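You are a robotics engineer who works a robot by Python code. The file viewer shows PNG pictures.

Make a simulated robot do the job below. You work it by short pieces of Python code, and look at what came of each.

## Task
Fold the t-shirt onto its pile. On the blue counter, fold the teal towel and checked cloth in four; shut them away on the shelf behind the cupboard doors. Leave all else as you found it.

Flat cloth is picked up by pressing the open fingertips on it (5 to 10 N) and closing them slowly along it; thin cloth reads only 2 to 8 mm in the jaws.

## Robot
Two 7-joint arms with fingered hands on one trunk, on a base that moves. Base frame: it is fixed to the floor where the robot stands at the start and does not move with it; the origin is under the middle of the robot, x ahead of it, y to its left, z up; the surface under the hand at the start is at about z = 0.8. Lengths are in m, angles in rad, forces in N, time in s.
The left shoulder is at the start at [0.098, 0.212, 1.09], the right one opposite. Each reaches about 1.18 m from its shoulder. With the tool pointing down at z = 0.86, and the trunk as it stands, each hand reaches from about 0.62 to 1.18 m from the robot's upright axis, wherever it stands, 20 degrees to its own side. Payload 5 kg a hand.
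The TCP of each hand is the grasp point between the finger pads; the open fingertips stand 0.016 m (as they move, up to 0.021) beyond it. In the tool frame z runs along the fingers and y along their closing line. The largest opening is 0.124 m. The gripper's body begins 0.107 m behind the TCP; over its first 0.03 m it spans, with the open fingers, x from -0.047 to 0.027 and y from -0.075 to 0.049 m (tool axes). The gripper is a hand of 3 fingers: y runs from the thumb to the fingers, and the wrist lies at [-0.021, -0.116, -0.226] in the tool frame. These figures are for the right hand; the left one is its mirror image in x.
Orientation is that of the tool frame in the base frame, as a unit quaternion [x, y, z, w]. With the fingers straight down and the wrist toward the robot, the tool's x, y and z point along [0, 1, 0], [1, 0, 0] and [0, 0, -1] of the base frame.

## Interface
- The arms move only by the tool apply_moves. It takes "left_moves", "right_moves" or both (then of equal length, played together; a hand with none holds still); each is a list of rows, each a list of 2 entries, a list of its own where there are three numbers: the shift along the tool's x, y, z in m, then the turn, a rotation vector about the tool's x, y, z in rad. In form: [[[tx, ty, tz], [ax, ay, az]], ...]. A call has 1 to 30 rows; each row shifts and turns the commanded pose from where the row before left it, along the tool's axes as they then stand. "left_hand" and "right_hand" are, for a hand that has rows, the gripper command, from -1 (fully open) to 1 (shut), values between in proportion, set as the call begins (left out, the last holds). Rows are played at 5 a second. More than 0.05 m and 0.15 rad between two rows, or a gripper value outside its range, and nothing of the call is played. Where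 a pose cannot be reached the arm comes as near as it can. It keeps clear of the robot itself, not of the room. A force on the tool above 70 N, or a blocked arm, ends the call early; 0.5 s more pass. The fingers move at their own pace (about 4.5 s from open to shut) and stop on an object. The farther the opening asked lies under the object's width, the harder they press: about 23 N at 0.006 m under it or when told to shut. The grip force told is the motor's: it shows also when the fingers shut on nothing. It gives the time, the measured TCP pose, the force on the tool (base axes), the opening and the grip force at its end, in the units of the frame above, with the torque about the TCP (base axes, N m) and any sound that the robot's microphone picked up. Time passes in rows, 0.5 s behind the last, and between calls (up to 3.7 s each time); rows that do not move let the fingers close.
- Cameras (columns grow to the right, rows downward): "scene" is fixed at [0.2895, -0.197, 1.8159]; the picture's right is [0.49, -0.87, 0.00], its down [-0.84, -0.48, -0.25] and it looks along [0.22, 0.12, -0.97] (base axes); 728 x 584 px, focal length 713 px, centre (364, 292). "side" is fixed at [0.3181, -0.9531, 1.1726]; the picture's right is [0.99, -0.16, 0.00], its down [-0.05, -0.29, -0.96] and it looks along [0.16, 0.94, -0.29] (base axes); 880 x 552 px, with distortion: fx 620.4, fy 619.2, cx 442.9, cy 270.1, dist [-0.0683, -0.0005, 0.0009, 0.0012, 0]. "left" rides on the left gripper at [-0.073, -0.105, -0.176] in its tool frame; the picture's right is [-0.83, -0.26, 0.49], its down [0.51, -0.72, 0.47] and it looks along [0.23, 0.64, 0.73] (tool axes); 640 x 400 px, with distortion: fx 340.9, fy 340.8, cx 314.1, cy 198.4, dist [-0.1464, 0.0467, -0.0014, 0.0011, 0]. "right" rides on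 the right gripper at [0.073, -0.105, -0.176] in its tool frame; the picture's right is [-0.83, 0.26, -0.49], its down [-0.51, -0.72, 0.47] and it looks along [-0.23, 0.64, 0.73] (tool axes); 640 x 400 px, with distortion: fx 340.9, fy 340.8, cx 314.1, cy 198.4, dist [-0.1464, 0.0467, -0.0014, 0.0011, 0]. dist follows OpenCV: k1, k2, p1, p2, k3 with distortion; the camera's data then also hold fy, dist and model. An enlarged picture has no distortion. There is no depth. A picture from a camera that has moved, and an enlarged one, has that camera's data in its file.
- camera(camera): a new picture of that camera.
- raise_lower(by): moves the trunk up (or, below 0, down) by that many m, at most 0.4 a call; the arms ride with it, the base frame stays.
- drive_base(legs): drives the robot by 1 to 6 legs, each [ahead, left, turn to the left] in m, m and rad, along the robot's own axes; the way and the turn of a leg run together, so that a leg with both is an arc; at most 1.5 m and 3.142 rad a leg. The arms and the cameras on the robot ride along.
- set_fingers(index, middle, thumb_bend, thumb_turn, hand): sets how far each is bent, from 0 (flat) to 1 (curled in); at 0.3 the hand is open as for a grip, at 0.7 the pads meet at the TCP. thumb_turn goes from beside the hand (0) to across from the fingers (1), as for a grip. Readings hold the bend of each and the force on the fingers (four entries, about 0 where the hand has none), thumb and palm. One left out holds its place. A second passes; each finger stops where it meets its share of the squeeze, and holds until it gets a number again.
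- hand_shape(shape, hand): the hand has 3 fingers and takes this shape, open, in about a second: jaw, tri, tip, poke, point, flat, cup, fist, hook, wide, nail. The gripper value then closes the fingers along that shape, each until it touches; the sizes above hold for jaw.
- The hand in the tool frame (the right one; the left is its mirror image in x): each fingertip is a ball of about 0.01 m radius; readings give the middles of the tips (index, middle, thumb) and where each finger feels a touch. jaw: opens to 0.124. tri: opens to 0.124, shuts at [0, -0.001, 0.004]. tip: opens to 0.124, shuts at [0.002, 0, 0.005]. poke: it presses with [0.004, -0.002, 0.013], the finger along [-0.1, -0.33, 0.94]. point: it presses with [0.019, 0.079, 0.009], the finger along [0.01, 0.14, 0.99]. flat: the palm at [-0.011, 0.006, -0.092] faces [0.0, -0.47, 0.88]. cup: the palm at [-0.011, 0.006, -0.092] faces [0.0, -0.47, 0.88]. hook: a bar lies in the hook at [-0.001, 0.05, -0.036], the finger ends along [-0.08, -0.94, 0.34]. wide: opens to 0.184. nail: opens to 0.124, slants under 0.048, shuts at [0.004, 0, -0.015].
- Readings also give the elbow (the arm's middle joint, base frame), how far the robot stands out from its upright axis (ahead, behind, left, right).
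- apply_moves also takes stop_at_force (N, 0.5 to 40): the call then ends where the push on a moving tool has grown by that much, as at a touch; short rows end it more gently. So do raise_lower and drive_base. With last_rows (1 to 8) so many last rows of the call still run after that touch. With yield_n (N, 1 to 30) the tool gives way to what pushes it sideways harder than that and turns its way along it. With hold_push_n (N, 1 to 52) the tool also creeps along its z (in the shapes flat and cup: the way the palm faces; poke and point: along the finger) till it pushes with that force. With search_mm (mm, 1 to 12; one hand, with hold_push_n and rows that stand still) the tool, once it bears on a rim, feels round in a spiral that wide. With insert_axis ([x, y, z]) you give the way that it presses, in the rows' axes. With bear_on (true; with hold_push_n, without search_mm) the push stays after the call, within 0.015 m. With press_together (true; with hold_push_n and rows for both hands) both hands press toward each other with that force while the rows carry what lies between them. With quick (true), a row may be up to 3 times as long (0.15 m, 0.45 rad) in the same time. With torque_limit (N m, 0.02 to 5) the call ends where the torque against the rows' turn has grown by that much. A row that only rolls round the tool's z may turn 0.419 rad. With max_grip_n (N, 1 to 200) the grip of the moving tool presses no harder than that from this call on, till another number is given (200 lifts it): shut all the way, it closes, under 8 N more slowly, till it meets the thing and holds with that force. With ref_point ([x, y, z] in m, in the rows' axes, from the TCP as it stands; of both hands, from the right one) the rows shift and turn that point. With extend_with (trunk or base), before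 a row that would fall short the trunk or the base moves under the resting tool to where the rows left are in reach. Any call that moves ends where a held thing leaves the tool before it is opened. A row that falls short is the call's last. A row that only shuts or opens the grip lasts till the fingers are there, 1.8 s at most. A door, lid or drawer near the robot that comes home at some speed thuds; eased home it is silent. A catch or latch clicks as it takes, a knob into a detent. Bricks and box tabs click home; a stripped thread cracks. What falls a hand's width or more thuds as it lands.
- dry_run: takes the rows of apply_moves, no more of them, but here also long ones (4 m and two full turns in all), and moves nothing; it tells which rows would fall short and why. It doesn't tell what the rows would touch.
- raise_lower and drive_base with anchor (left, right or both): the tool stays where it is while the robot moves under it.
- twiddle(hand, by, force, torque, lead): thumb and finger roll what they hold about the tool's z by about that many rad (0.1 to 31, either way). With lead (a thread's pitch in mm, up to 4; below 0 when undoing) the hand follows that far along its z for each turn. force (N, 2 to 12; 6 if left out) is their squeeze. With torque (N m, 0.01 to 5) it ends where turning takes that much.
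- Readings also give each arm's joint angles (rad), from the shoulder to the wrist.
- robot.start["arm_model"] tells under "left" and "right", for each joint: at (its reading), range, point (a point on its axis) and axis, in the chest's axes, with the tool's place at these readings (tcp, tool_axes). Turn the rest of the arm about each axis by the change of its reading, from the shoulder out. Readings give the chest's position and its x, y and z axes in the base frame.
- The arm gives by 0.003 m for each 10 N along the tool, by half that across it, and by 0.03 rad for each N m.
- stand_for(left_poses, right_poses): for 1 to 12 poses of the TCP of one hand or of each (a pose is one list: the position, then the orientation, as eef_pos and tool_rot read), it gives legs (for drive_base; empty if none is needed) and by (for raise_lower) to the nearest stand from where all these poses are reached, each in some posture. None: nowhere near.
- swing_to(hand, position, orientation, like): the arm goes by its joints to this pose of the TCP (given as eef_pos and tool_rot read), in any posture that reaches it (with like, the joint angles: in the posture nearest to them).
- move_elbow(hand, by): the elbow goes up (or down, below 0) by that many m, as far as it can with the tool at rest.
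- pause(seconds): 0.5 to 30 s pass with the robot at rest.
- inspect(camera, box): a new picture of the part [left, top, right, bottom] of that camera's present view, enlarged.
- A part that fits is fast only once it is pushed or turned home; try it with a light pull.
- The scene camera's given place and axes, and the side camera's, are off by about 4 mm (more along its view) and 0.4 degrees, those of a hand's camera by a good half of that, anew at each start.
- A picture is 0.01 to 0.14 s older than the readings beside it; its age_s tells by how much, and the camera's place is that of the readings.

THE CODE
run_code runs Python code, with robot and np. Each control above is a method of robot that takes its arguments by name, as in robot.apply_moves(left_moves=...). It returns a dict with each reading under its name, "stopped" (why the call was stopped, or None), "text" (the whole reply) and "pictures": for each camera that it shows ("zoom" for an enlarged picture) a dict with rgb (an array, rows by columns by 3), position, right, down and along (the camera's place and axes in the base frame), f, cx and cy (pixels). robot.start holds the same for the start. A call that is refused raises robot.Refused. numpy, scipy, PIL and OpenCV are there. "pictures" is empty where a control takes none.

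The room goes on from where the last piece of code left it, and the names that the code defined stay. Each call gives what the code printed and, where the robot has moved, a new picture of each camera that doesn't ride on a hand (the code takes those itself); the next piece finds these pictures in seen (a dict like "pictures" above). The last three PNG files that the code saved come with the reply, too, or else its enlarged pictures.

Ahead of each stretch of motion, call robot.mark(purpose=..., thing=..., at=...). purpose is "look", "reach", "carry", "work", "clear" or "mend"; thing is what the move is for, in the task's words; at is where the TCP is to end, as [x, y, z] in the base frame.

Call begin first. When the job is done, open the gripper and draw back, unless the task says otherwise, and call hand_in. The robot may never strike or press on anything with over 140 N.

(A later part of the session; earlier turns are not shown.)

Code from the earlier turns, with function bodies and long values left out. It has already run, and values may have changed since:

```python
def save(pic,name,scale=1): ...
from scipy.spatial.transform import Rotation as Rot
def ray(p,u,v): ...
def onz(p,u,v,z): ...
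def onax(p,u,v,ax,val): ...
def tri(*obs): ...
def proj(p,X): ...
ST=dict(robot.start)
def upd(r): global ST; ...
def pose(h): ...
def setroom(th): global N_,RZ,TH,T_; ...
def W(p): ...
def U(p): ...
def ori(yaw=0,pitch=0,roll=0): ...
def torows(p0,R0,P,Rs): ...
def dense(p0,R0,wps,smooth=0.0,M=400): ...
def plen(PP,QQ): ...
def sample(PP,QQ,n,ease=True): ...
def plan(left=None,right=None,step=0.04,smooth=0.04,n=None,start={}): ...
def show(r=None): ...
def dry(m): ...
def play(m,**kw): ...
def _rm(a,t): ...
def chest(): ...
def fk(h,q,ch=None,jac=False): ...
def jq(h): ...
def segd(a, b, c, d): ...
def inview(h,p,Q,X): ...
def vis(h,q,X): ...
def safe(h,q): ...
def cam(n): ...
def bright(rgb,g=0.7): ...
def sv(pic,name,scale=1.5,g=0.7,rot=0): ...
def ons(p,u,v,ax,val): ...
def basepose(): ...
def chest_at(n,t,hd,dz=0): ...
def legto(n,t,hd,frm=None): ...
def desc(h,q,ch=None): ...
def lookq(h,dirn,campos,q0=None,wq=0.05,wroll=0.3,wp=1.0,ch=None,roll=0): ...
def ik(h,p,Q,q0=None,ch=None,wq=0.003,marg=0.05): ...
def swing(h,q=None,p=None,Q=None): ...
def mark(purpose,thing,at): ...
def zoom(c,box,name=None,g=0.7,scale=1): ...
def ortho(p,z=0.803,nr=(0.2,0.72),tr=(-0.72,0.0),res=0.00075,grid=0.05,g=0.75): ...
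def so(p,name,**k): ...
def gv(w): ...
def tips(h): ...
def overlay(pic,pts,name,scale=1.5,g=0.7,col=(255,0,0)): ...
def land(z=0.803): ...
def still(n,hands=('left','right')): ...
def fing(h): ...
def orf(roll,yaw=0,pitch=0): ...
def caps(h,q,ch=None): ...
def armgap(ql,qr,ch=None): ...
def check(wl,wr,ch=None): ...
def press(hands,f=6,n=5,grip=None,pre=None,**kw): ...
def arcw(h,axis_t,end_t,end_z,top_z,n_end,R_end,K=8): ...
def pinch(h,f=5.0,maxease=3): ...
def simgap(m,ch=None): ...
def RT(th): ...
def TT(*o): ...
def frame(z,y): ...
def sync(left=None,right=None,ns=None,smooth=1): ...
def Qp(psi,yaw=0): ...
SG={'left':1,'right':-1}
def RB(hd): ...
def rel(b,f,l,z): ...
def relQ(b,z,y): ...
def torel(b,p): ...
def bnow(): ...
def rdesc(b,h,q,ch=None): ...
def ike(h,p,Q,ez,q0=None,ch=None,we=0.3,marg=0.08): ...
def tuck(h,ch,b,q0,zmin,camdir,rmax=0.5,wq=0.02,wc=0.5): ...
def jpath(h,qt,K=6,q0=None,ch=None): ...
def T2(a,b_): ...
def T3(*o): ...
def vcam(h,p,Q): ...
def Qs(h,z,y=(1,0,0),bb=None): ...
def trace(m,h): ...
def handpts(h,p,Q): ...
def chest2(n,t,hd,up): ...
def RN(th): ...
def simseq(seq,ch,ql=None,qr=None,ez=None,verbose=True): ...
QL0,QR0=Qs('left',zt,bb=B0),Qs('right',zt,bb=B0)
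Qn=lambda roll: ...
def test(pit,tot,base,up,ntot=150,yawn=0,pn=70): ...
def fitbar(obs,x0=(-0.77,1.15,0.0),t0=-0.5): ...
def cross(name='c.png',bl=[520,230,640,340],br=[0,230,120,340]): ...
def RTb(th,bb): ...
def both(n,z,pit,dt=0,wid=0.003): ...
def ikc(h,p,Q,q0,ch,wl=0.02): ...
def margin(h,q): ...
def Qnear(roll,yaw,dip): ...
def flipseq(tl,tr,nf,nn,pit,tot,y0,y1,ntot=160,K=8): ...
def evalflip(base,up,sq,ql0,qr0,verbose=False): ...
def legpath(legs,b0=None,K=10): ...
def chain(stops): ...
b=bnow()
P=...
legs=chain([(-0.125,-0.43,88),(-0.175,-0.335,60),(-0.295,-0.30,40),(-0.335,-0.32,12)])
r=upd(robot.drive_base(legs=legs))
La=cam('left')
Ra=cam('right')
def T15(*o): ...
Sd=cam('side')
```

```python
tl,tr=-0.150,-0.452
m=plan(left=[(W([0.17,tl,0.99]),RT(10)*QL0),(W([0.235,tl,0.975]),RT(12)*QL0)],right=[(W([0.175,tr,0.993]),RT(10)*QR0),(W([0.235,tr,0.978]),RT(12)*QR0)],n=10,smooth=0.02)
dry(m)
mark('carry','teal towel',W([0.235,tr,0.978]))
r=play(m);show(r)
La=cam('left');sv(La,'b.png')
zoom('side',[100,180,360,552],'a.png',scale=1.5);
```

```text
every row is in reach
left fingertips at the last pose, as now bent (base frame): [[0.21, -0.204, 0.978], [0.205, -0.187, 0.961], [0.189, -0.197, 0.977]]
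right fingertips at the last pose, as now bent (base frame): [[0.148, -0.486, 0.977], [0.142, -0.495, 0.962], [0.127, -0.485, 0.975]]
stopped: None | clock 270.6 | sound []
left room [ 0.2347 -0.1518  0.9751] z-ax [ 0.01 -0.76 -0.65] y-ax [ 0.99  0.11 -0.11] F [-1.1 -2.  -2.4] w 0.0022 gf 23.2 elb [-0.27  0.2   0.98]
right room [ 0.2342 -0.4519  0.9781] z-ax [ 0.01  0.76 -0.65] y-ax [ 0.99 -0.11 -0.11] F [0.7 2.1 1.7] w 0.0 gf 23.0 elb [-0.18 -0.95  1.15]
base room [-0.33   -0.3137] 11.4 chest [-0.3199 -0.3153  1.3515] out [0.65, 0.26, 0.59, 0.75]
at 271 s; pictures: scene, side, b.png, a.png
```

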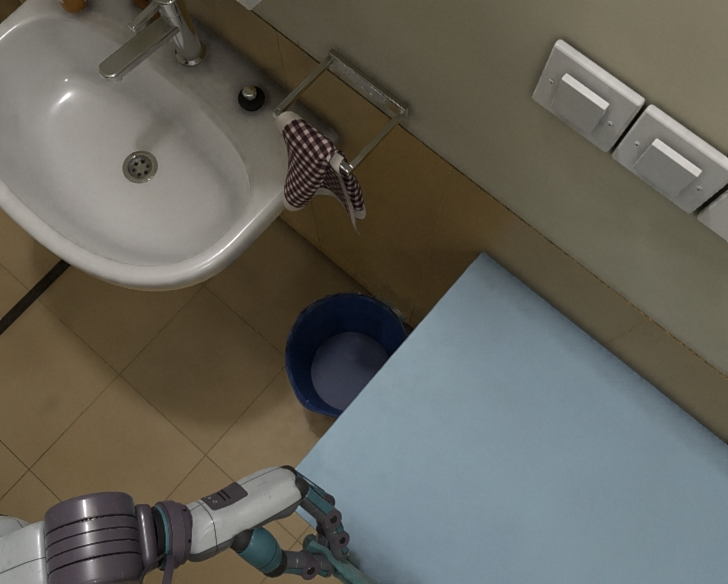

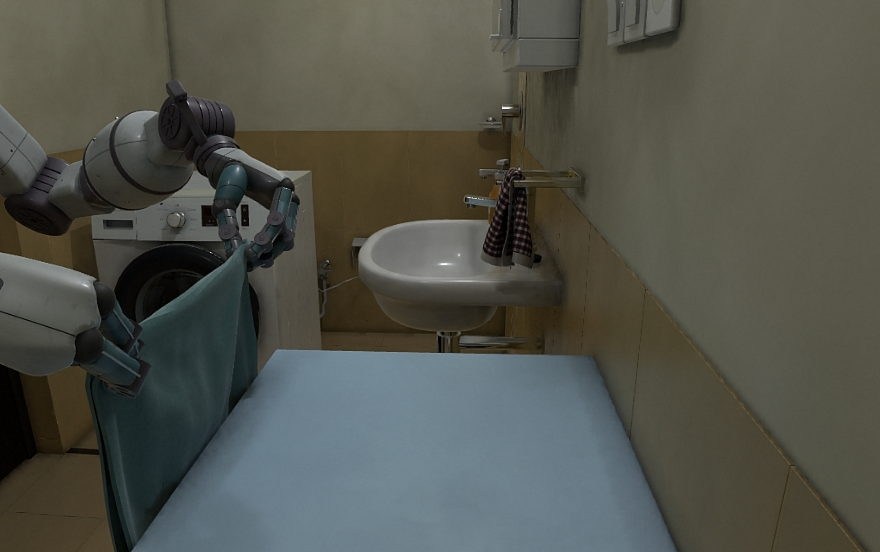

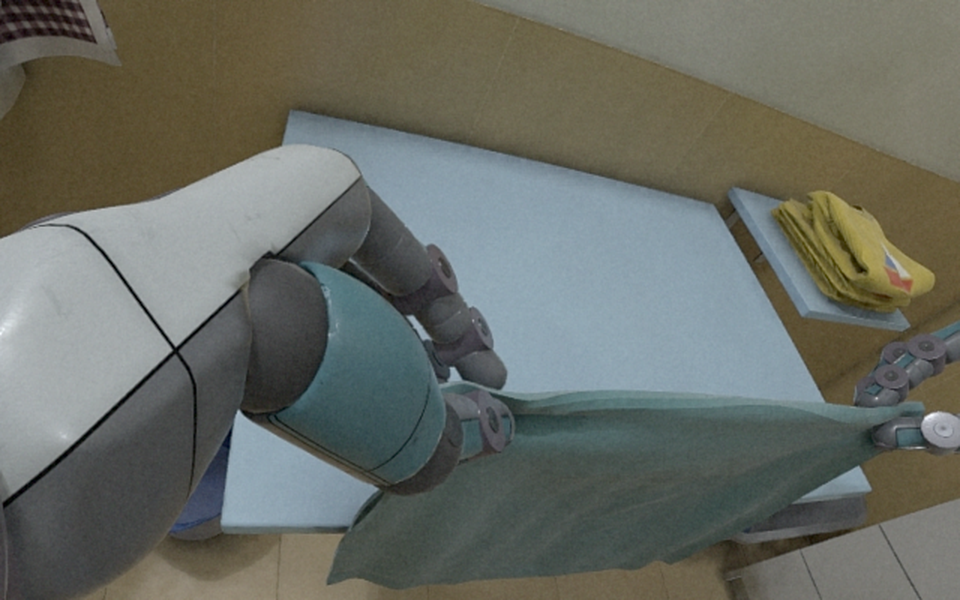

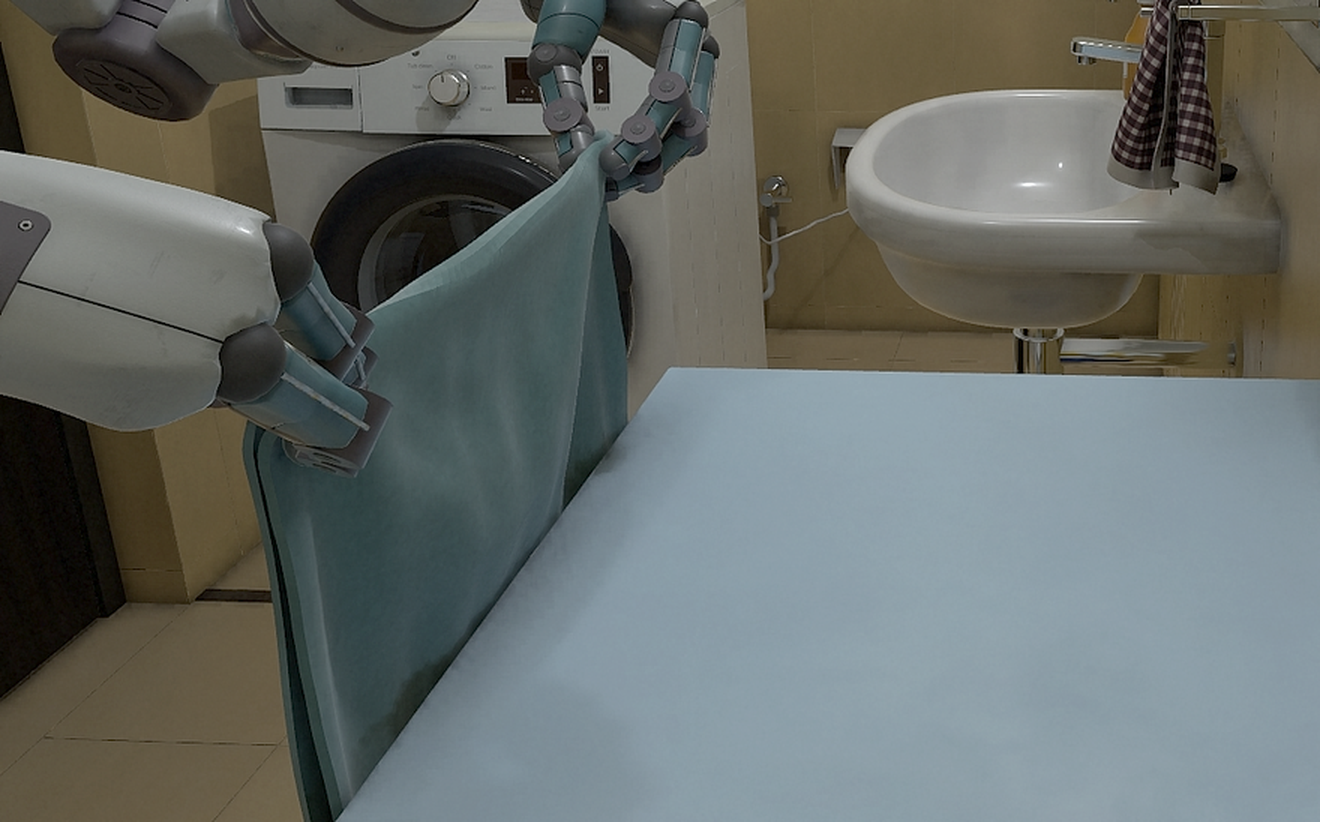

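```python
def lay(n,z,pit): return (W([n,tl-0.001,z]),RT(pit)*QL0),(W([n,tr+0.002,z+0.006]),RT(pit)*QR0)
ws=[lay(0.262,0.90,18),lay(0.32,0.858,26),lay(0.425,0.85,32)]
for h,i in(('left',0),('right',1)): print(h,handpts(h,*ws[-1][i])[:,2].min()-0.012)
m=plan(left=[w[0] for w in ws],right=[w[1] for w in ws],step=0.022,smooth=0.03)
g=simgap(m);print(g[0]);[desc(h,g[2][h]) for h in SG]
d=dry(m)
if 'every row' in d['text']:
    mark('work','teal towel',ws[-1][1][0])
    r=play(m);show(r)
    La=cam('left');sv(La,'b.png');Sc=cam('scene');so(Sc,'c.png',z=0.808,nr=(0.1,0.7),tr=(-0.65,0.0))
    Sd=zoom('side',[60,280,520,552],'a.png',scale=1.5);
```

```text
left 0.8112538907291614
right 0.8172538907291614
(np.float64(0.239), 'fing', 'fing')
 q [ 0.91  0.36 -0.61  1.28  1.12 -1.17  0.73] tcp [ 0.42 -0.15  0.85] cam [ 0.4  -0.08  1.05] along [ 0.32 -0.33 -0.88] right [ 0.   -0.93  0.35] elb [-0.07  0.1   1.  ] wr [0.36 0.02 1.03]
 q [ 0.67  0.84 -0.53  1.57  1.25 -0.94  1.  ] tcp [ 0.42 -0.45  0.86] cam [ 0.4  -0.52  1.06] along [ 0.32  0.33 -0.88] right [-0.   -0.93 -0.35] elb [-0.03 -0.82  1.05] wr [ 0.36 -0.62  1.03]
every row is in reach
left fingertips at the last pose, as now bent (base frame): [[0.397, -0.24, 0.849], [0.386, -0.223, 0.836], [0.377, -0.234, 0.855]]
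right fingertips at the last pose, as now bent (base frame): [[0.335, -0.521, 0.854], [0.324, -0.53, 0.84], [0.314, -0.521, 0.859]]
stopped: None | clock 275.1 | sound []
left room [ 0.4251 -0.1504  0.8508] z-ax [-0.21 -0.76 -0.62] y-ax [ 0.89  0.11 -0.44] F [-1.6 -3.4 -1.4] w 0.002 gf 23.0 elb [-0.07  0.1   1.  ]
right room [ 0.4254 -0.4497  0.8565] z-ax [-0.21  0.76 -0.62] y-ax [ 0.89 -0.11 -0.44] F [1.6 3.4 1.9] w 0.0 gf 22.4 elb [-0.03 -0.83  1.06]
base room [-0.33   -0.3137] 11.4 chest [-0.3198 -0.3152  1.3512] out [0.86, 0.26, 0.45, 0.65]
at 275 s; pictures: scene, side, b.png, c.png, a.png
```

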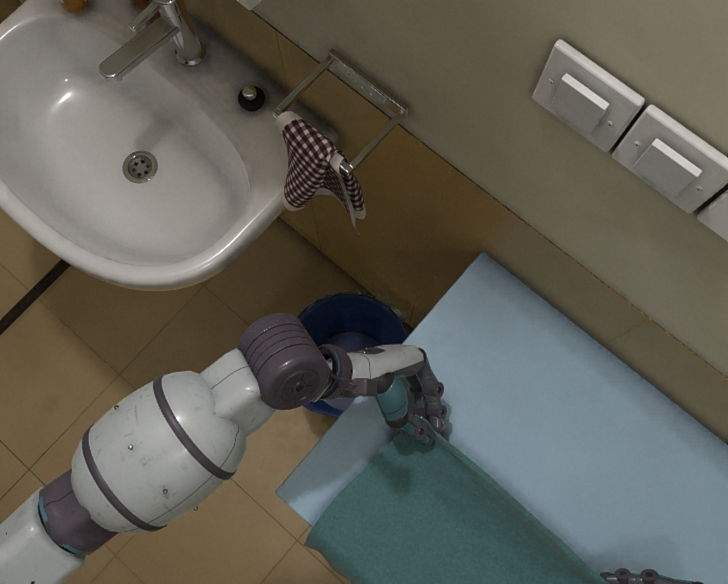

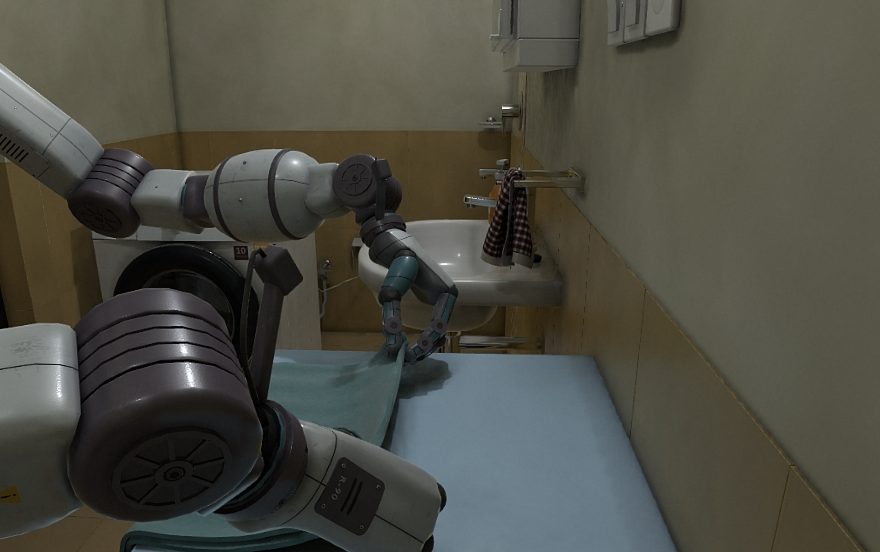

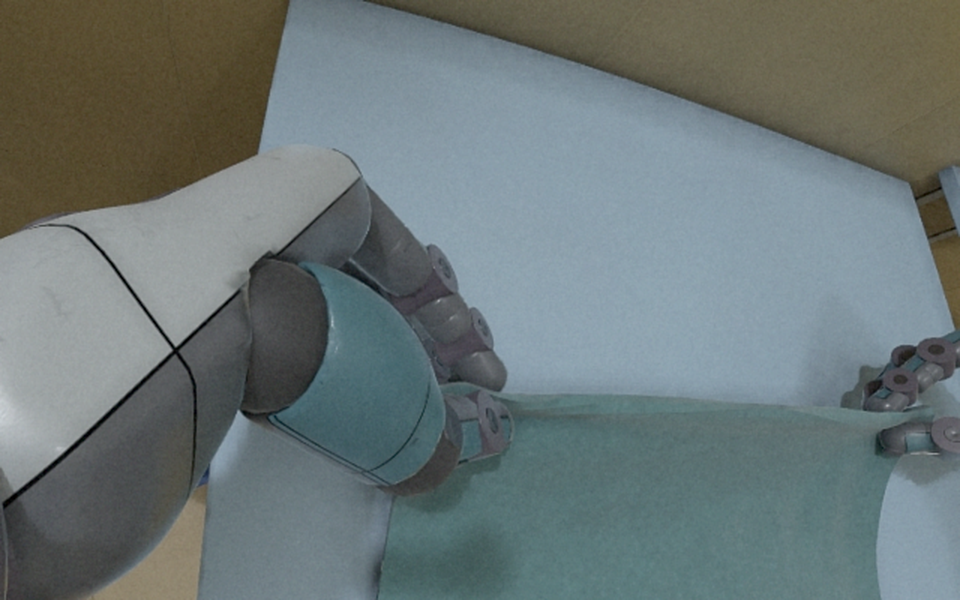

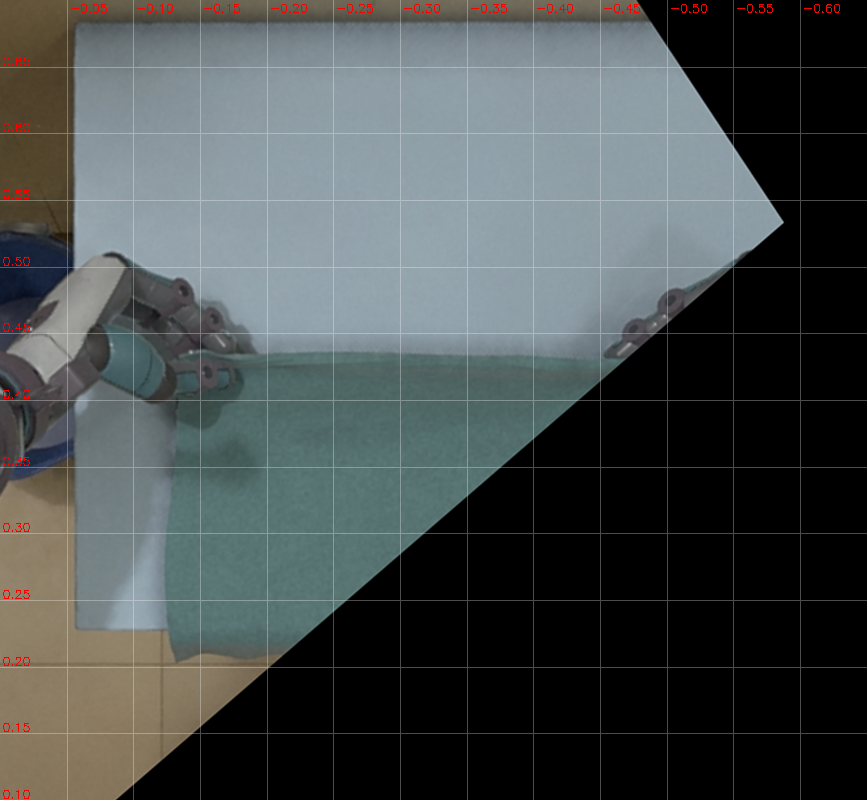

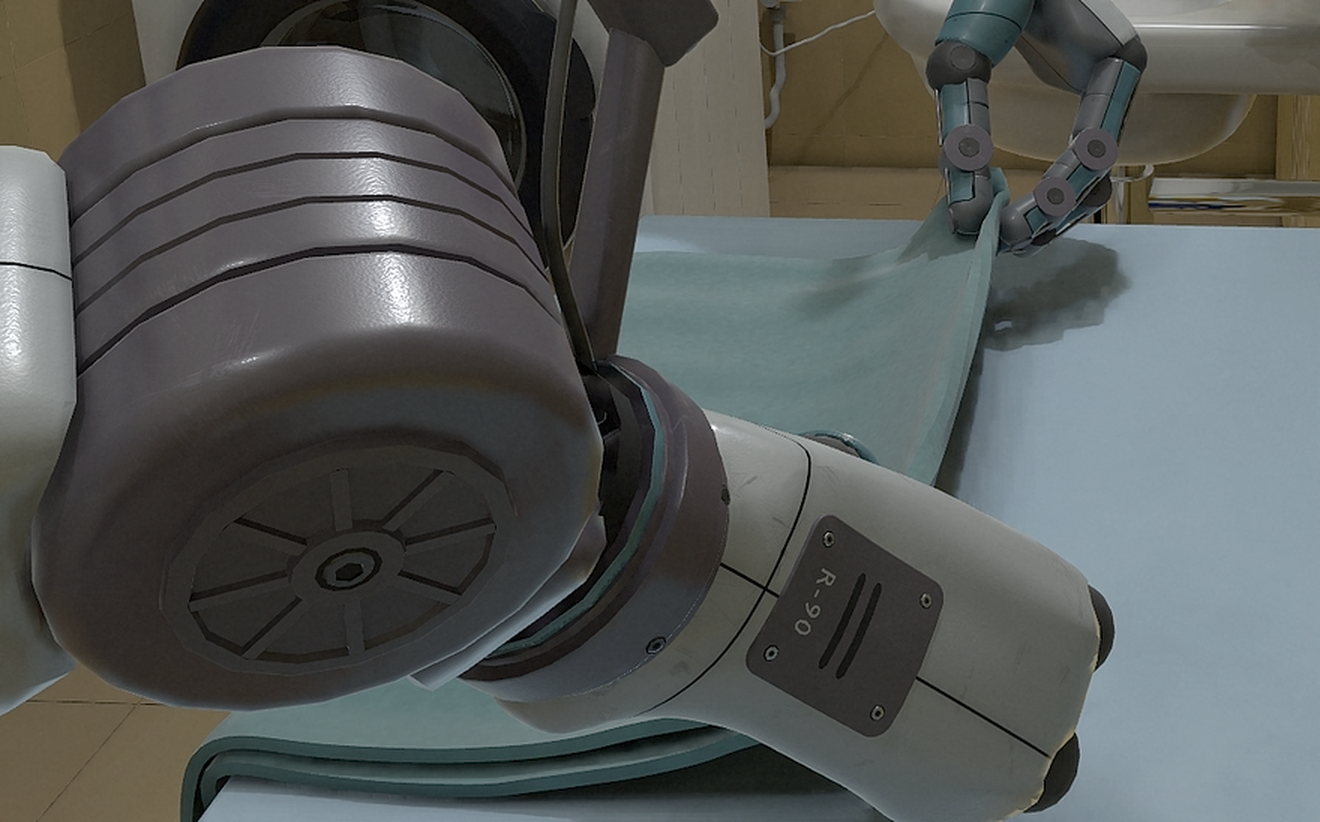

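```python
Sd=zoom('side',[90,490,210,552],'a.png',scale=1.2)
Ra=cam('right');sv(Ra,'b.png')
Z_=zoom('scene',[270,480,400,584],'c.png',scale=1.2)
print(ons(Sd,0,0,1,-0.485),ons(Sd,Sd['rgb'].shape[1],Sd['rgb'].shape[0],1,-0.485),Sd['rgb'].shape)
```

```text
[ 0.2118 -0.485   0.8814] [ 0.3026 -0.485   0.8099] (548, 880, 3)
at 275 s; pictures: a.png, b.png, c.png
```

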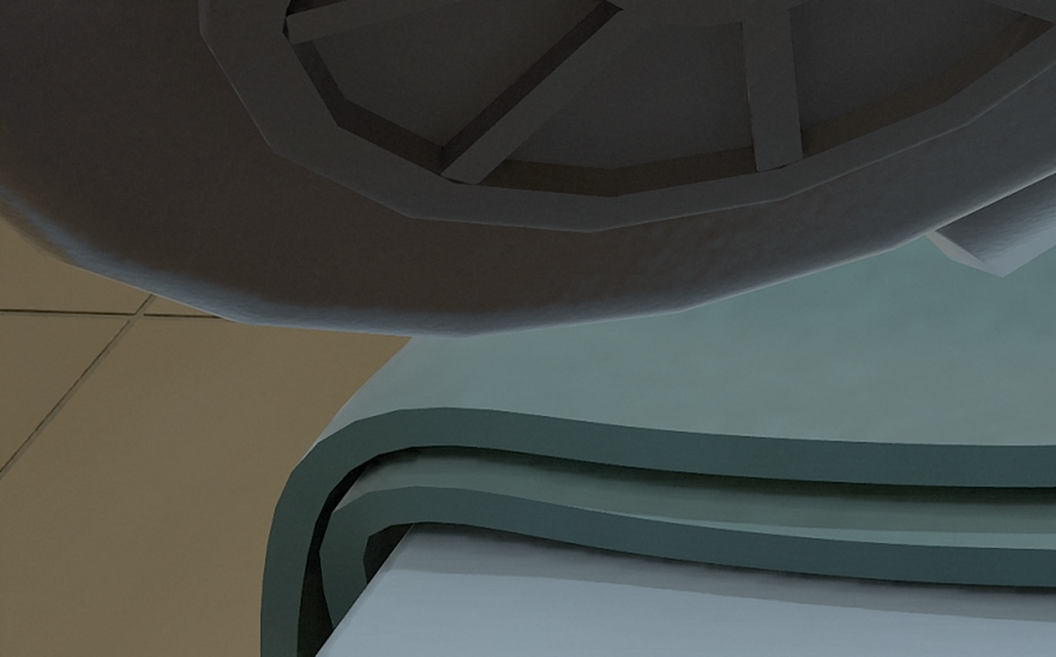

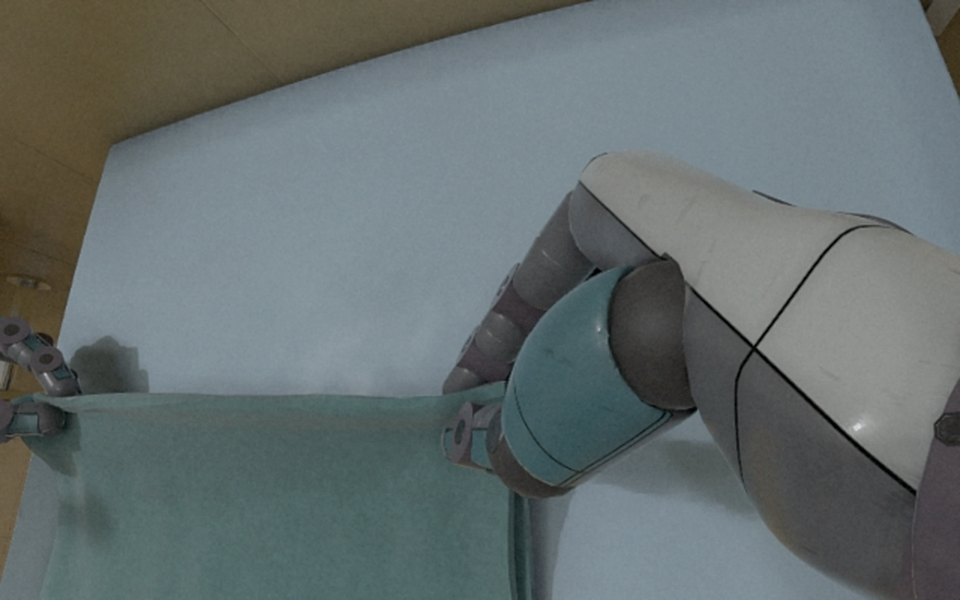

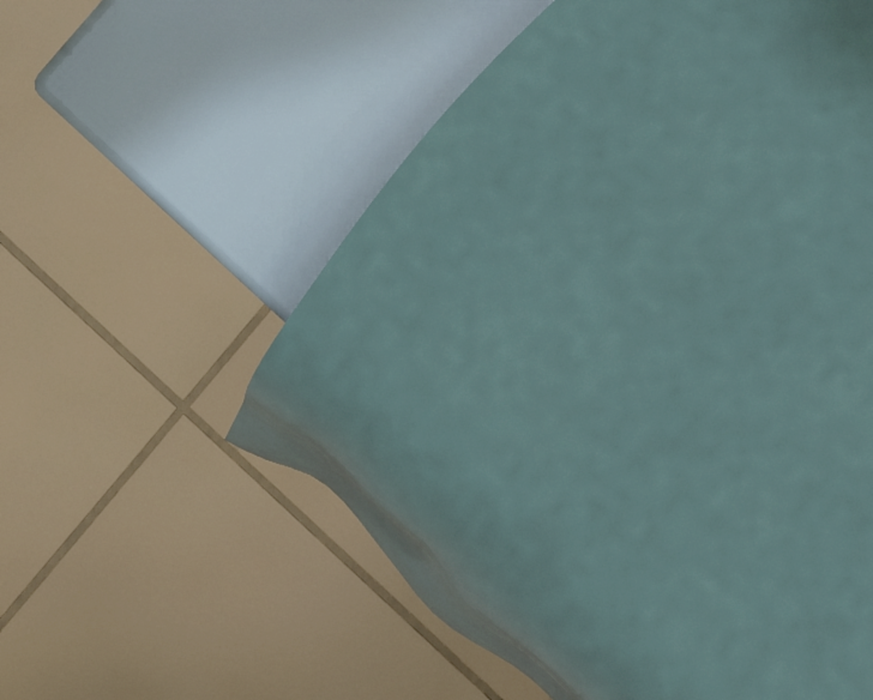

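```python
for u,v in[(228,440),(250,395),(287,320)]:
    print([ons(Z_,u/1.2,v/1.2,2,z).round(3) for z in(0.80,0.77,0.74)])
print('right edge',ons(Sd,440/1.2,415/1.2,2,0.815),ons(Sd,420/1.2,525/1.2,2,0.80),ons(Sd,1050/1.2,588/1.2,2,0.80),ons(Sd,1050/1.2,447/1.2,2,0.813))
print('right edge by right cam',ons(Ra,512/1.5,598/1.5,2,0.82),ons(Ra,530/1.5,598/1.5,2,0.815))
Sd0=cam('side');Sc=cam('scene')
print('left tips in scene',proj(Sc,tips('left'))[0].round(1).tolist())
Zs=zoom('scene',[385,385,465,465]);overlay(Zs,tips('left'),'a.png')
Zd=zoom('side',[360,300,470,380]);overlay(Zd,tips('left'),'b.png',scale=1)
```

```text
[array([ 0.203, -0.133,  0.8  ]), array([ 0.199, -0.133,  0.77 ]), array([ 0.195, -0.133,  0.74 ])]
[array([ 0.212, -0.13 ,  0.8  ]), array([ 0.209, -0.13 ,  0.77 ]), array([ 0.205, -0.13 ,  0.74 ])]
[array([ 0.227, -0.126,  0.8  ]), array([ 0.225, -0.126,  0.77 ]), array([ 0.222, -0.126,  0.74 ])]
right edge [ 0.2303 -0.4606  0.815 ] [ 0.2252 -0.459   0.8   ] [ 0.2928 -0.4653  0.8   ] [ 0.2924 -0.4606  0.813 ]
right edge by right cam [ 0.3413 -0.4531  0.82  ] [ 0.3407 -0.4601  0.815 ]
left tips in scene [[432.8, 421.8], [416.1, 422.9], [421.8, 432.2]]
at 275 s; pictures: a.png, b.png
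```

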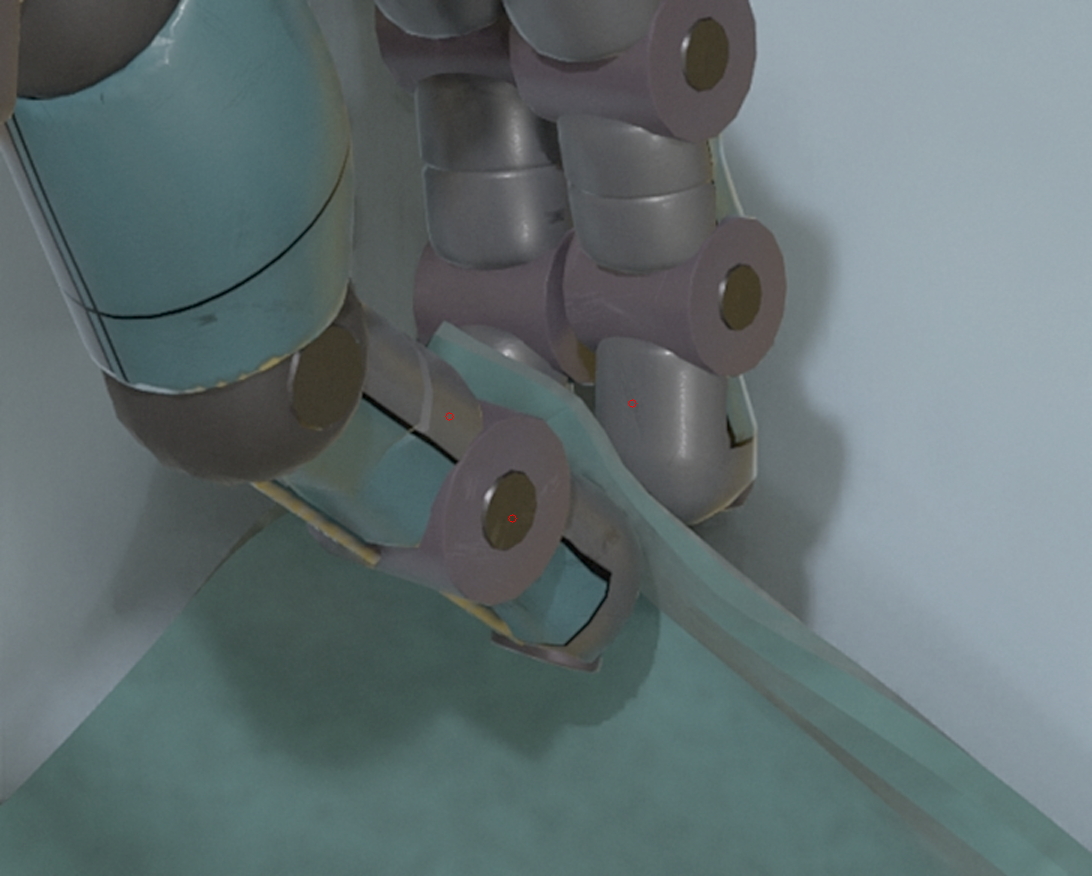

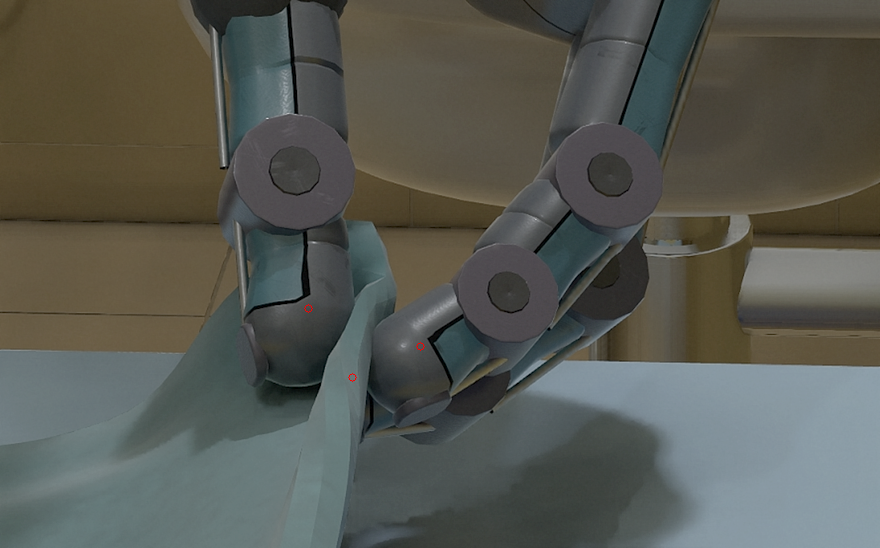

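```python
pL,QLn=pose('left');u=U(pL)
Qn0=Qnear(0,-25,5)
pre=np.array([0.155,-0.400,0.80])
m1=sync(left=[(W(u+[0.006,0.002,-0.003]),QLn),(W(u+[0.012,0.008,0.0]),QLn)],ns=[2,2],smooth=0)
wl=[(W(u+[0.02,0.05,0.04]),QLn),(W([0.33,-0.14,0.95]),ori(-55,35)),(W([0.17,-0.29,0.89]),ori(-35,70)),(W(pre),Qn0)]
m2=plan(left=wl,step=0.04,smooth=0.04,start={'left':(W(u+[0.012,0.008,0.0]),QLn)})
mm={'left_moves':m1['left_moves']+m2['left_moves']};print(len(mm['left_moves']))
q=jq('left')
for i,(p,Q) in enumerate(trace(mm,'left')):
    q,e=ik('left',p,Q,q)
    if i%3==0 or i==len(mm['left_moves'])-1: print(i,round(e,3),armgap(q,jq('right')),round(handpts('left',p,Q)[:,2].min()-0.012,3),end='');desc('left',q)
dry(mm)
```

```text
30
0 0.0 (np.float64(0.24), 'fing', 'fing') 0.811 q [ 0.92  0.35 -0.6   1.26  1.12 -1.17  0.72] tcp [ 0.43 -0.15  0.85] cam [ 0.4  -0.07  1.05] along [ 0.32 -0.33 -0.88] right [ 0.   -0.93  0.35] elb [-0.07  0.1   1.01] wr [0.36 0.02 1.03]
3 0.0 (np.float64(0.247), 'fing', 'fing') 0.812 q [ 0.94  0.34 -0.6   1.22  1.13 -1.17  0.69] tcp [ 0.44 -0.14  0.85] cam [ 0.41 -0.07  1.05] along [ 0.32 -0.33 -0.88] right [ 0.   -0.93  0.35] elb [-0.06  0.1   1.01] wr [0.37 0.03 1.03]
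6 0.0 (np.float64(0.288), 'fing', 'fing') 0.86 q [ 0.95  0.41 -0.57  1.3   1.17 -1.19  0.58] tcp [ 0.43 -0.1   0.9 ] cam [ 0.39 -0.03  1.1 ] along [ 0.4  -0.33 -0.85] right [-0.11 -0.94  0.31] elb [-0.07  0.13  1.02] wr [0.36 0.07 1.07]
9 0.0 (np.float64(0.281), 'fing', 'fing') 0.881 q [ 0.87  0.46 -0.56  1.45  1.19 -1.07  0.32] tcp [ 0.41 -0.11  0.91] cam [ 0.32 -0.05  1.1 ] along [ 0.56 -0.35 -0.74] right [-0.35 -0.92  0.17] elb [-0.11  0.14  1.01] wr [0.32 0.06 1.07]
12 0.0 (np.float64(0.277), 'fing', 'fing') 0.9 q [ 0.8   0.51 -0.54  1.57  1.25 -0.97  0.01] tcp [ 0.39 -0.12  0.92] cam [ 0.26 -0.05  1.09] along [ 0.68 -0.41 -0.6 ] right [-0.53 -0.84 -0.02] elb [-0.14  0.16  1.  ] wr [0.28 0.06 1.07]
15 0.0 (np.float64(0.276), 'fing', 'fing') 0.906 q [ 0.74  0.54 -0.52  1.66  1.36 -0.89 -0.34] tcp [ 0.36 -0.13  0.93] cam [ 0.21 -0.04  1.07] along [ 0.74 -0.5  -0.44] right [-0.64 -0.73 -0.25] elb [-0.17  0.17  0.99] wr [0.25 0.05 1.07]
18 0.0 (np.float64(0.276), 'fing', 'fing') 0.914 q [ 0.67  0.55 -0.48  1.73  1.5  -0.86 -0.75] tcp [ 0.34 -0.14  0.95] cam [ 0.17 -0.03  1.04] along [ 0.74 -0.61 -0.27] right [-0.65 -0.58 -0.49] elb [-0.19  0.17  0.98] wr [0.22 0.05 1.07]
21 0.0 (np.float64(0.243), 'fing', 'fing') 0.888 q [ 0.35  0.47 -0.39  1.92  1.56 -0.58 -1.06] tcp [ 0.26 -0.2   0.93] cam [ 0.07 -0.1   0.96] along [ 0.83 -0.55  0.01] right [-0.46 -0.7  -0.54] elb [-0.31  0.11  0.92] wr [ 0.11 -0.01  0.99]
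24 0.0 (np.float64(0.237), 'fing', 'fing') 0.854 q [-0.02  0.1  -0.23  1.95  1.89 -0.6  -1.77] tcp [ 0.19 -0.27  0.9 ] cam [-0.02 -0.21  0.87] along [ 0.88 -0.38  0.3 ] right [-0.22 -0.87 -0.44] elb [-0.44 -0.08  0.88] wr [-0.   -0.11  0.88]
27 0.0 (np.float64(0.22), 'fing', 'fing') 0.777 q [-0.14 -0.27 -0.12  1.67  2.16 -0.94 -2.4 ] tcp [ 0.16 -0.36  0.83] cam [-0.04 -0.33  0.76] along [ 0.84 -0.2   0.5 ] right [-0.01 -0.94 -0.35] elb [-0.46 -0.26  0.91] wr [-0.04 -0.23  0.76]
29 0.0 (np.float64(0.22), 'fing', 'fing') 0.742 q [-0.12 -0.35 -0.09  1.48  2.26 -1.09 -2.62] tcp [ 0.15 -0.4   0.8 ] cam [-0.04 -0.39  0.71] along [ 0.81 -0.12  0.57] right [ 0.07 -0.95 -0.3 ] elb [-0.44 -0.29  0.92] wr [-0.05 -0.28  0.7 ]
left hand would fall short: row 28 (row 28: the arm would meet the robot's body; short by 0.037 m and 0.087 rad; another posture of the arm reaches the last pose; with extend_with the robot looks for a place from which the rows are in reach)
left fingertips at the last pose, as now bent (base frame): [[0.072, -0.433, 0.809], [0.086, -0.414, 0.804], [0.074, -0.427, 0.788]]
at 275 s; pictures: scene, side
```

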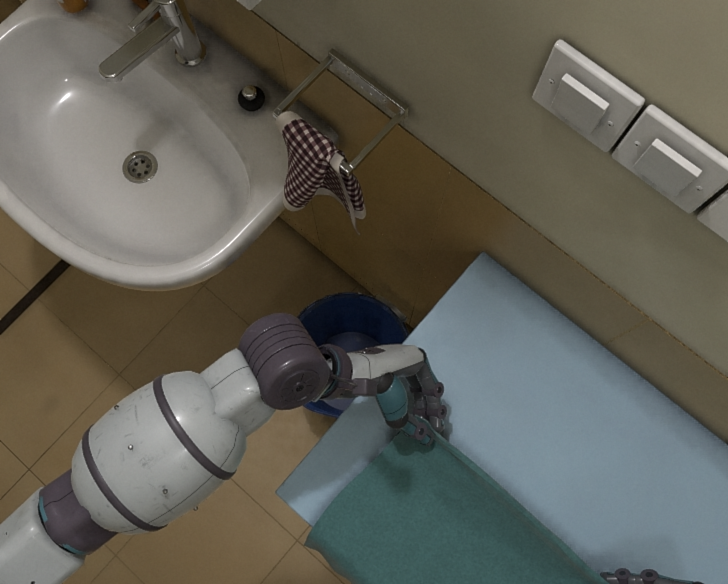

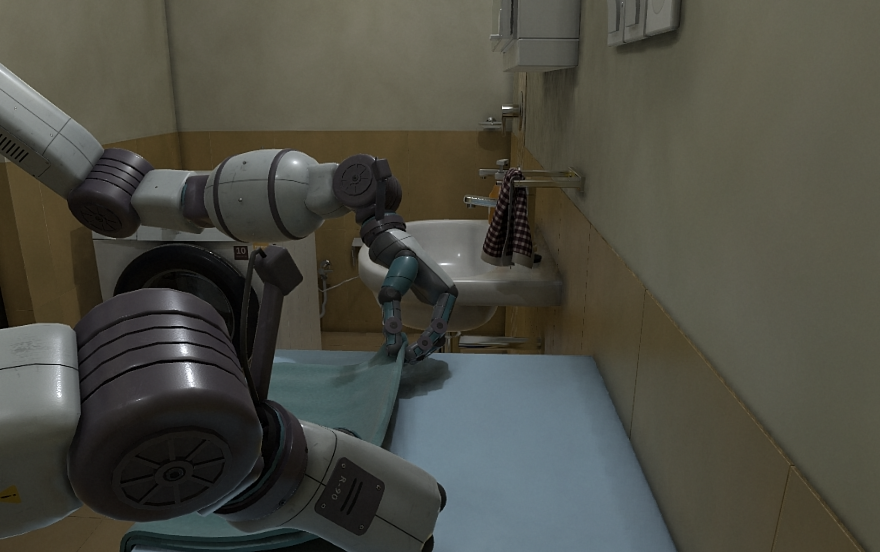

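```python
b=bnow()
def bodyclr(h,q,ch=None,bb=None):
    bb=bb or b
    p,Q,pts=fk(h,q,ch);e=torel(bb,pts[3]);w=torel(bb,pts[5]);s=torel(bb,pts[1])
    X=[e+(w-e)*k for k in np.linspace(0,1,6)]+[s+(e-s)*0.7]
    def d(x): 
        dd=np.array([max(x[0]-0.10,-0.2-x[0],0),max(abs(x[1])-0.13,0)]);return np.linalg.norm(dd)-0.06
    return min(d(x) for x in X)-0.06
def nearseq(y0,y1,d0,d1,r0,r1,t0=-0.425,t1=-0.14,K=8):
    out=[]
    for k in range(K+1):
        s=k/K;a=np.pi*s;t=(t0+t1)/2+(t0-t1)/2*np.cos(a);z=0.805+0.035*s+0.13*np.sin(a)
        out.append((W([0.212,t,z]),Qnear(r0+(r1-r0)*s,y0+(y1-y0)*s,d0+(d1-d0)*s)))
    return out
def follow(h,q,sq,verbose=False):
    E=[];M=[];C=[]
    prev=sq[0]
    for p,Q in sq:
        for s in(0.34,0.67,1):
            q,e=ik(h,prev[0]+(p-prev[0])*s,prev[1]*Rot.from_rotvec((prev[1].inv()*Q).as_rotvec()*s),q)
        prev=(p,Q);E.append(e);M.append(margin(h,q).min());C.append(bodyclr(h,q))
        if verbose: print(round(e,3),round(C[-1],2),end='');desc(h,q)
    return round(max(E),3),round(min(M),2),round(min(C),3),q
rng=np.random.default_rng(0)
for nm,sq in(('under',nearseq(-25,0,5,25,0,-155)),('under45',nearseq(-45,-10,5,25,0,-155)),('top',nearseq(-25,-10,10,15,180,25))):
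    print(nm);seen_=[]
    for ez in(0.92,1.0,1.1):
        for q0 in([0.6,0.6,-0.9,1.7,1.5,1.0,-1.4],[0.6,0.6,-0.9,1.7,-1.5,-1.0,1.6],[0.6,0.6,-0.9,1.7,1.5,-1.0,-2.0],[0.6,0.6,-0.9,1.7,1.5,-1.0,2.0],[0.6,0.6,-0.9,1.7,-1.5,1.0,-1.6]):
            q,e=ike('left',*sq[0],ez,np.array(q0))
            if e>0.01 or any(np.abs(q-s).max()<0.2 for s in seen_): continue
            seen_.append(q);r_=follow('left',q,sq);print(ez,q.round(2),'elb',torel(b,fk('left',q)[2][3]).round(2),r_[:3],r_[3].round(2))
```

```text
under
0.92 [ 0.67  0.3  -1.54  1.38  1.1   1.18 -0.68] elb [0.22 0.31 0.92] (np.float64(0.0), np.float64(0.14), np.float64(-0.096)) [ 0.14 -0.02 -0.41  2.11  2.73  1.53 -0.17]
0.92 [ 0.68  0.3  -1.54  1.38 -2.04 -1.18  2.46] elb [0.22 0.31 0.92] (np.float64(0.0), np.float64(0.05), np.float64(-0.101)) [ 0.13 -0.03 -0.4   2.11 -0.42 -1.52  2.95]
0.92 [-0.   -0.32 -0.18  1.38  2.37 -1.   -2.71] elb [-0.05  0.05  0.9 ] (np.float64(0.056), np.float64(0.05), np.float64(-0.12)) [ 0.03 -0.35 -0.2   2.11  2.59  1.35 -0.51]
1.0 [ 1.04  0.2  -2.11  1.38  1.58  1.57 -0.77] elb [0.35 0.27 1.  ] (np.float64(0.0), np.float64(0.05), np.float64(-0.041)) [ 0.21  0.13 -0.53  2.11  2.81  1.59 -0.01]
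1.0 [ 1.04  0.2  -2.11  1.38 -1.56 -1.57  2.37] elb [0.35 0.27 1.  ] (np.float64(0.0), np.float64(0.05), np.float64(-0.101)) [ 0.13 -0.03 -0.4   2.11 -0.42 -1.52  2.95]
1.1 [ 1.25  0.02 -2.49  1.38  1.92  1.85 -0.72] elb [0.41 0.2  1.06] (np.float64(0.0), np.float64(0.05), np.float64(-0.041)) [ 0.21  0.13 -0.53  2.11  2.81  1.59 -0.01]
1.1 [ 1.25  0.02 -2.49  1.38 -1.22 -1.85  2.42] elb [0.41 0.2  1.06] (np.float64(0.0), np.float64(0.05), np.float64(-0.101)) [ 0.13 -0.03 -0.4   2.11 -0.42 -1.52  2.95]
under45
0.92 [ 0.64  0.34 -1.35  1.34  0.63  0.99 -0.15] elb [0.21 0.33 0.92] (np.float64(0.0), np.float64(0.08), np.float64(-0.12)) [ 0.06 -0.19 -0.24  2.14  2.78  1.4  -0.57]
0.92 [ 0.72  0.35 -1.48  1.34 -2.37 -1.05  2.92] elb [0.24 0.34 0.94] (np.float64(0.0), np.float64(0.08), np.float64(-0.076)) [ 0.12  0.01 -0.37  2.14 -0.28 -1.47  2.79]
0.92 [ 0.11 -0.32 -0.05  1.34  2.05 -1.22 -2.29] elb [-0.    0.06  0.89] (np.float64(0.0), np.float64(0.05), np.float64(-0.12)) [ 0.02 -0.35 -0.14  2.14  2.73  1.33 -0.74]
1.0 [ 1.01  0.31 -1.96  1.34  1.21  1.3  -0.4 ] elb [0.34 0.32 1.  ] (np.float64(0.0), np.float64(0.05), np.float64(-0.118)) [ 0.08 -0.1  -0.29  2.14  2.81  1.43 -0.48]
1.0 [ 1.01  0.31 -1.96  1.34 -1.93 -1.3   2.74] elb [0.34 0.32 1.  ] (np.float64(0.0), np.float64(0.05), np.float64(-0.03)) [ 0.18  0.16 -0.47  2.14 -0.22 -1.51  2.95]
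1.1 [ 1.29  0.1  -2.49  1.34  1.66  1.67 -0.45] elb [0.43 0.23 1.08] (np.float64(0.0), np.float64(0.05), np.float64(-0.118)) [ 0.08 -0.1  -0.29  2.14  2.81  1.43 -0.48]
1.1 [ 1.29  0.1  -2.49  1.34 -1.48 -1.67  2.69] elb [0.43 0.23 1.08] (np.float64(0.0), np.float64(0.05), np.float64(-0.03)) [ 0.18  0.16 -0.47  2.14 -0.22 -1.51  2.95]
top
0.92 [ 0.66  0.29 -1.29  1.92 -0.03 -1.17 -2.36] elb [0.22 0.31 0.92] (np.float64(0.0), np.float64(0.33), np.float64(-0.007)) [-0.03  0.12 -0.09  1.78  2.34 -0.67 -2.63]
0.92 [-0.06 -0.32 -0.49  1.92 -0.19 -1.04  2.79] elb [-0.08  0.04  0.91] (np.float64(0.152), np.float64(0.05), np.float64(-0.12)) [-0.05  0.18 -0.28  1.77  2.81 -0.55  2.95]
1.0 [ 0.99  0.33 -1.64  1.91  0.04 -1.17 -1.99] elb [0.34 0.33 1.  ] (np.float64(0.0), np.float64(0.33), np.float64(0.098)) [ 0.52  0.82 -1.18  1.78  1.06  0.82 -0.9 ]
1.1 [ 1.3   0.25 -1.98  1.91  0.1  -1.14 -1.62] elb [0.43 0.3  1.1 ] (np.float64(0.0), np.float64(0.33), np.float64(0.114)) [ 0.28  0.71 -0.83  1.78  0.75  0.64 -0.69]
at 275 s; pictures: none, as the robot has not moved
```

```python
Qn0=Qnear(180,-25,8)
pre=np.array([0.160,-0.402,0.803])
qpre,e=ike('left',W(pre),Qn0,1.03,np.array([0.99,0.33,-1.64,1.91,0.04,-1.17,-1.99]));print(e);desc('left',qpre)
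p1=W(u+[0.02,0.045,0.05]);q1,_=ik('left',p1,QLn)
for s in np.linspace(0,1,7):
    q=q1+(qpre-q1)*s;p,Qm,_=fk('left',q);print(armgap(q,jq('right')),round(handpts('left',p,Rot.from_matrix(Qm))[:,2].min()-0.012,3),end='');desc('left',q)
```

```text
2.805525314809541e-06
 q [ 1.08  0.38 -1.84  2.02 -0.07 -1.2  -1.78] tcp [ 0.16 -0.4   0.8 ] cam [ 0.05 -0.27  0.93] along [ 0.48 -0.48 -0.74] right [0.82 0.53 0.19] elb [-0.05  0.1   1.03] wr [-0.04 -0.33  0.95]
(np.float64(0.287), 'fing', 'fing') 0.862 q [ 0.99  0.39 -0.57  1.24  1.17 -1.25  0.7 ] tcp [ 0.45 -0.11  0.9 ] cam [ 0.42 -0.03  1.1 ] along [ 0.32 -0.33 -0.88] right [ 0.   -0.93  0.35] elb [-0.06  0.12  1.03] wr [0.38 0.07 1.08]
(np.float64(0.239), 'fing', 'fing') 0.817 q [ 1.    0.38 -0.78  1.37  0.96 -1.24  0.29] tcp [ 0.4  -0.15  0.85] cam [ 0.34 -0.15  1.05] along [ 0.44 -0.14 -0.89] right [-0.52 -0.84 -0.12] elb [-0.05  0.11  1.03] wr [ 0.36 -0.04  1.07]
(np.float64(0.175), 'palm', 'fing') 0.783 q [ 1.02  0.38 -1.    1.5   0.76 -1.23 -0.13] tcp [ 0.37 -0.18  0.81] cam [ 0.26 -0.2   0.99] along [ 0.57 -0.09 -0.82] right [-0.79 -0.31 -0.52] elb [-0.05  0.11  1.03] wr [ 0.32 -0.14  1.05]
(np.float64(0.138), 'palm', 'fing') 0.758 q [ 1.03  0.38 -1.21  1.63  0.55 -1.22 -0.54] tcp [ 0.34 -0.21  0.79] cam [ 0.19 -0.22  0.94] along [ 0.65 -0.16 -0.74] right [-0.66  0.37 -0.66] elb [-0.05  0.1   1.03] wr [ 0.25 -0.22  1.03]
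(np.float64(0.165), 'palm', 'fing') 0.748 q [ 1.05  0.38 -1.42  1.76  0.34 -1.22 -0.95] tcp [ 0.31 -0.27  0.79] cam [ 0.14 -0.22  0.91] along [ 0.64 -0.29 -0.7 ] right [-0.17  0.84 -0.5 ] elb [-0.05  0.1   1.03] wr [ 0.16 -0.29  1.  ]
(np.float64(0.159), 'fing', 'fing') 0.742 q [ 1.07  0.38 -1.63  1.89  0.14 -1.21 -1.36] tcp [ 0.25 -0.33  0.79] cam [ 0.1  -0.24  0.91] along [ 0.57 -0.41 -0.71] right [ 0.42  0.89 -0.17] elb [-0.05  0.1   1.03] wr [ 0.07 -0.32  0.97]
(np.float64(0.214), 'fing', 'fing') 0.746 q [ 1.08  0.38 -1.84  2.02 -0.07 -1.2  -1.78] tcp [ 0.16 -0.4   0.8 ] cam [ 0.05 -0.27  0.93] along [ 0.48 -0.48 -0.74] right [0.82 0.53 0.19] elb [-0.05  0.1   1.03] wr [-0.04 -0.33  0.95]
at 275 s; pictures: none, as the robot has not moved
```

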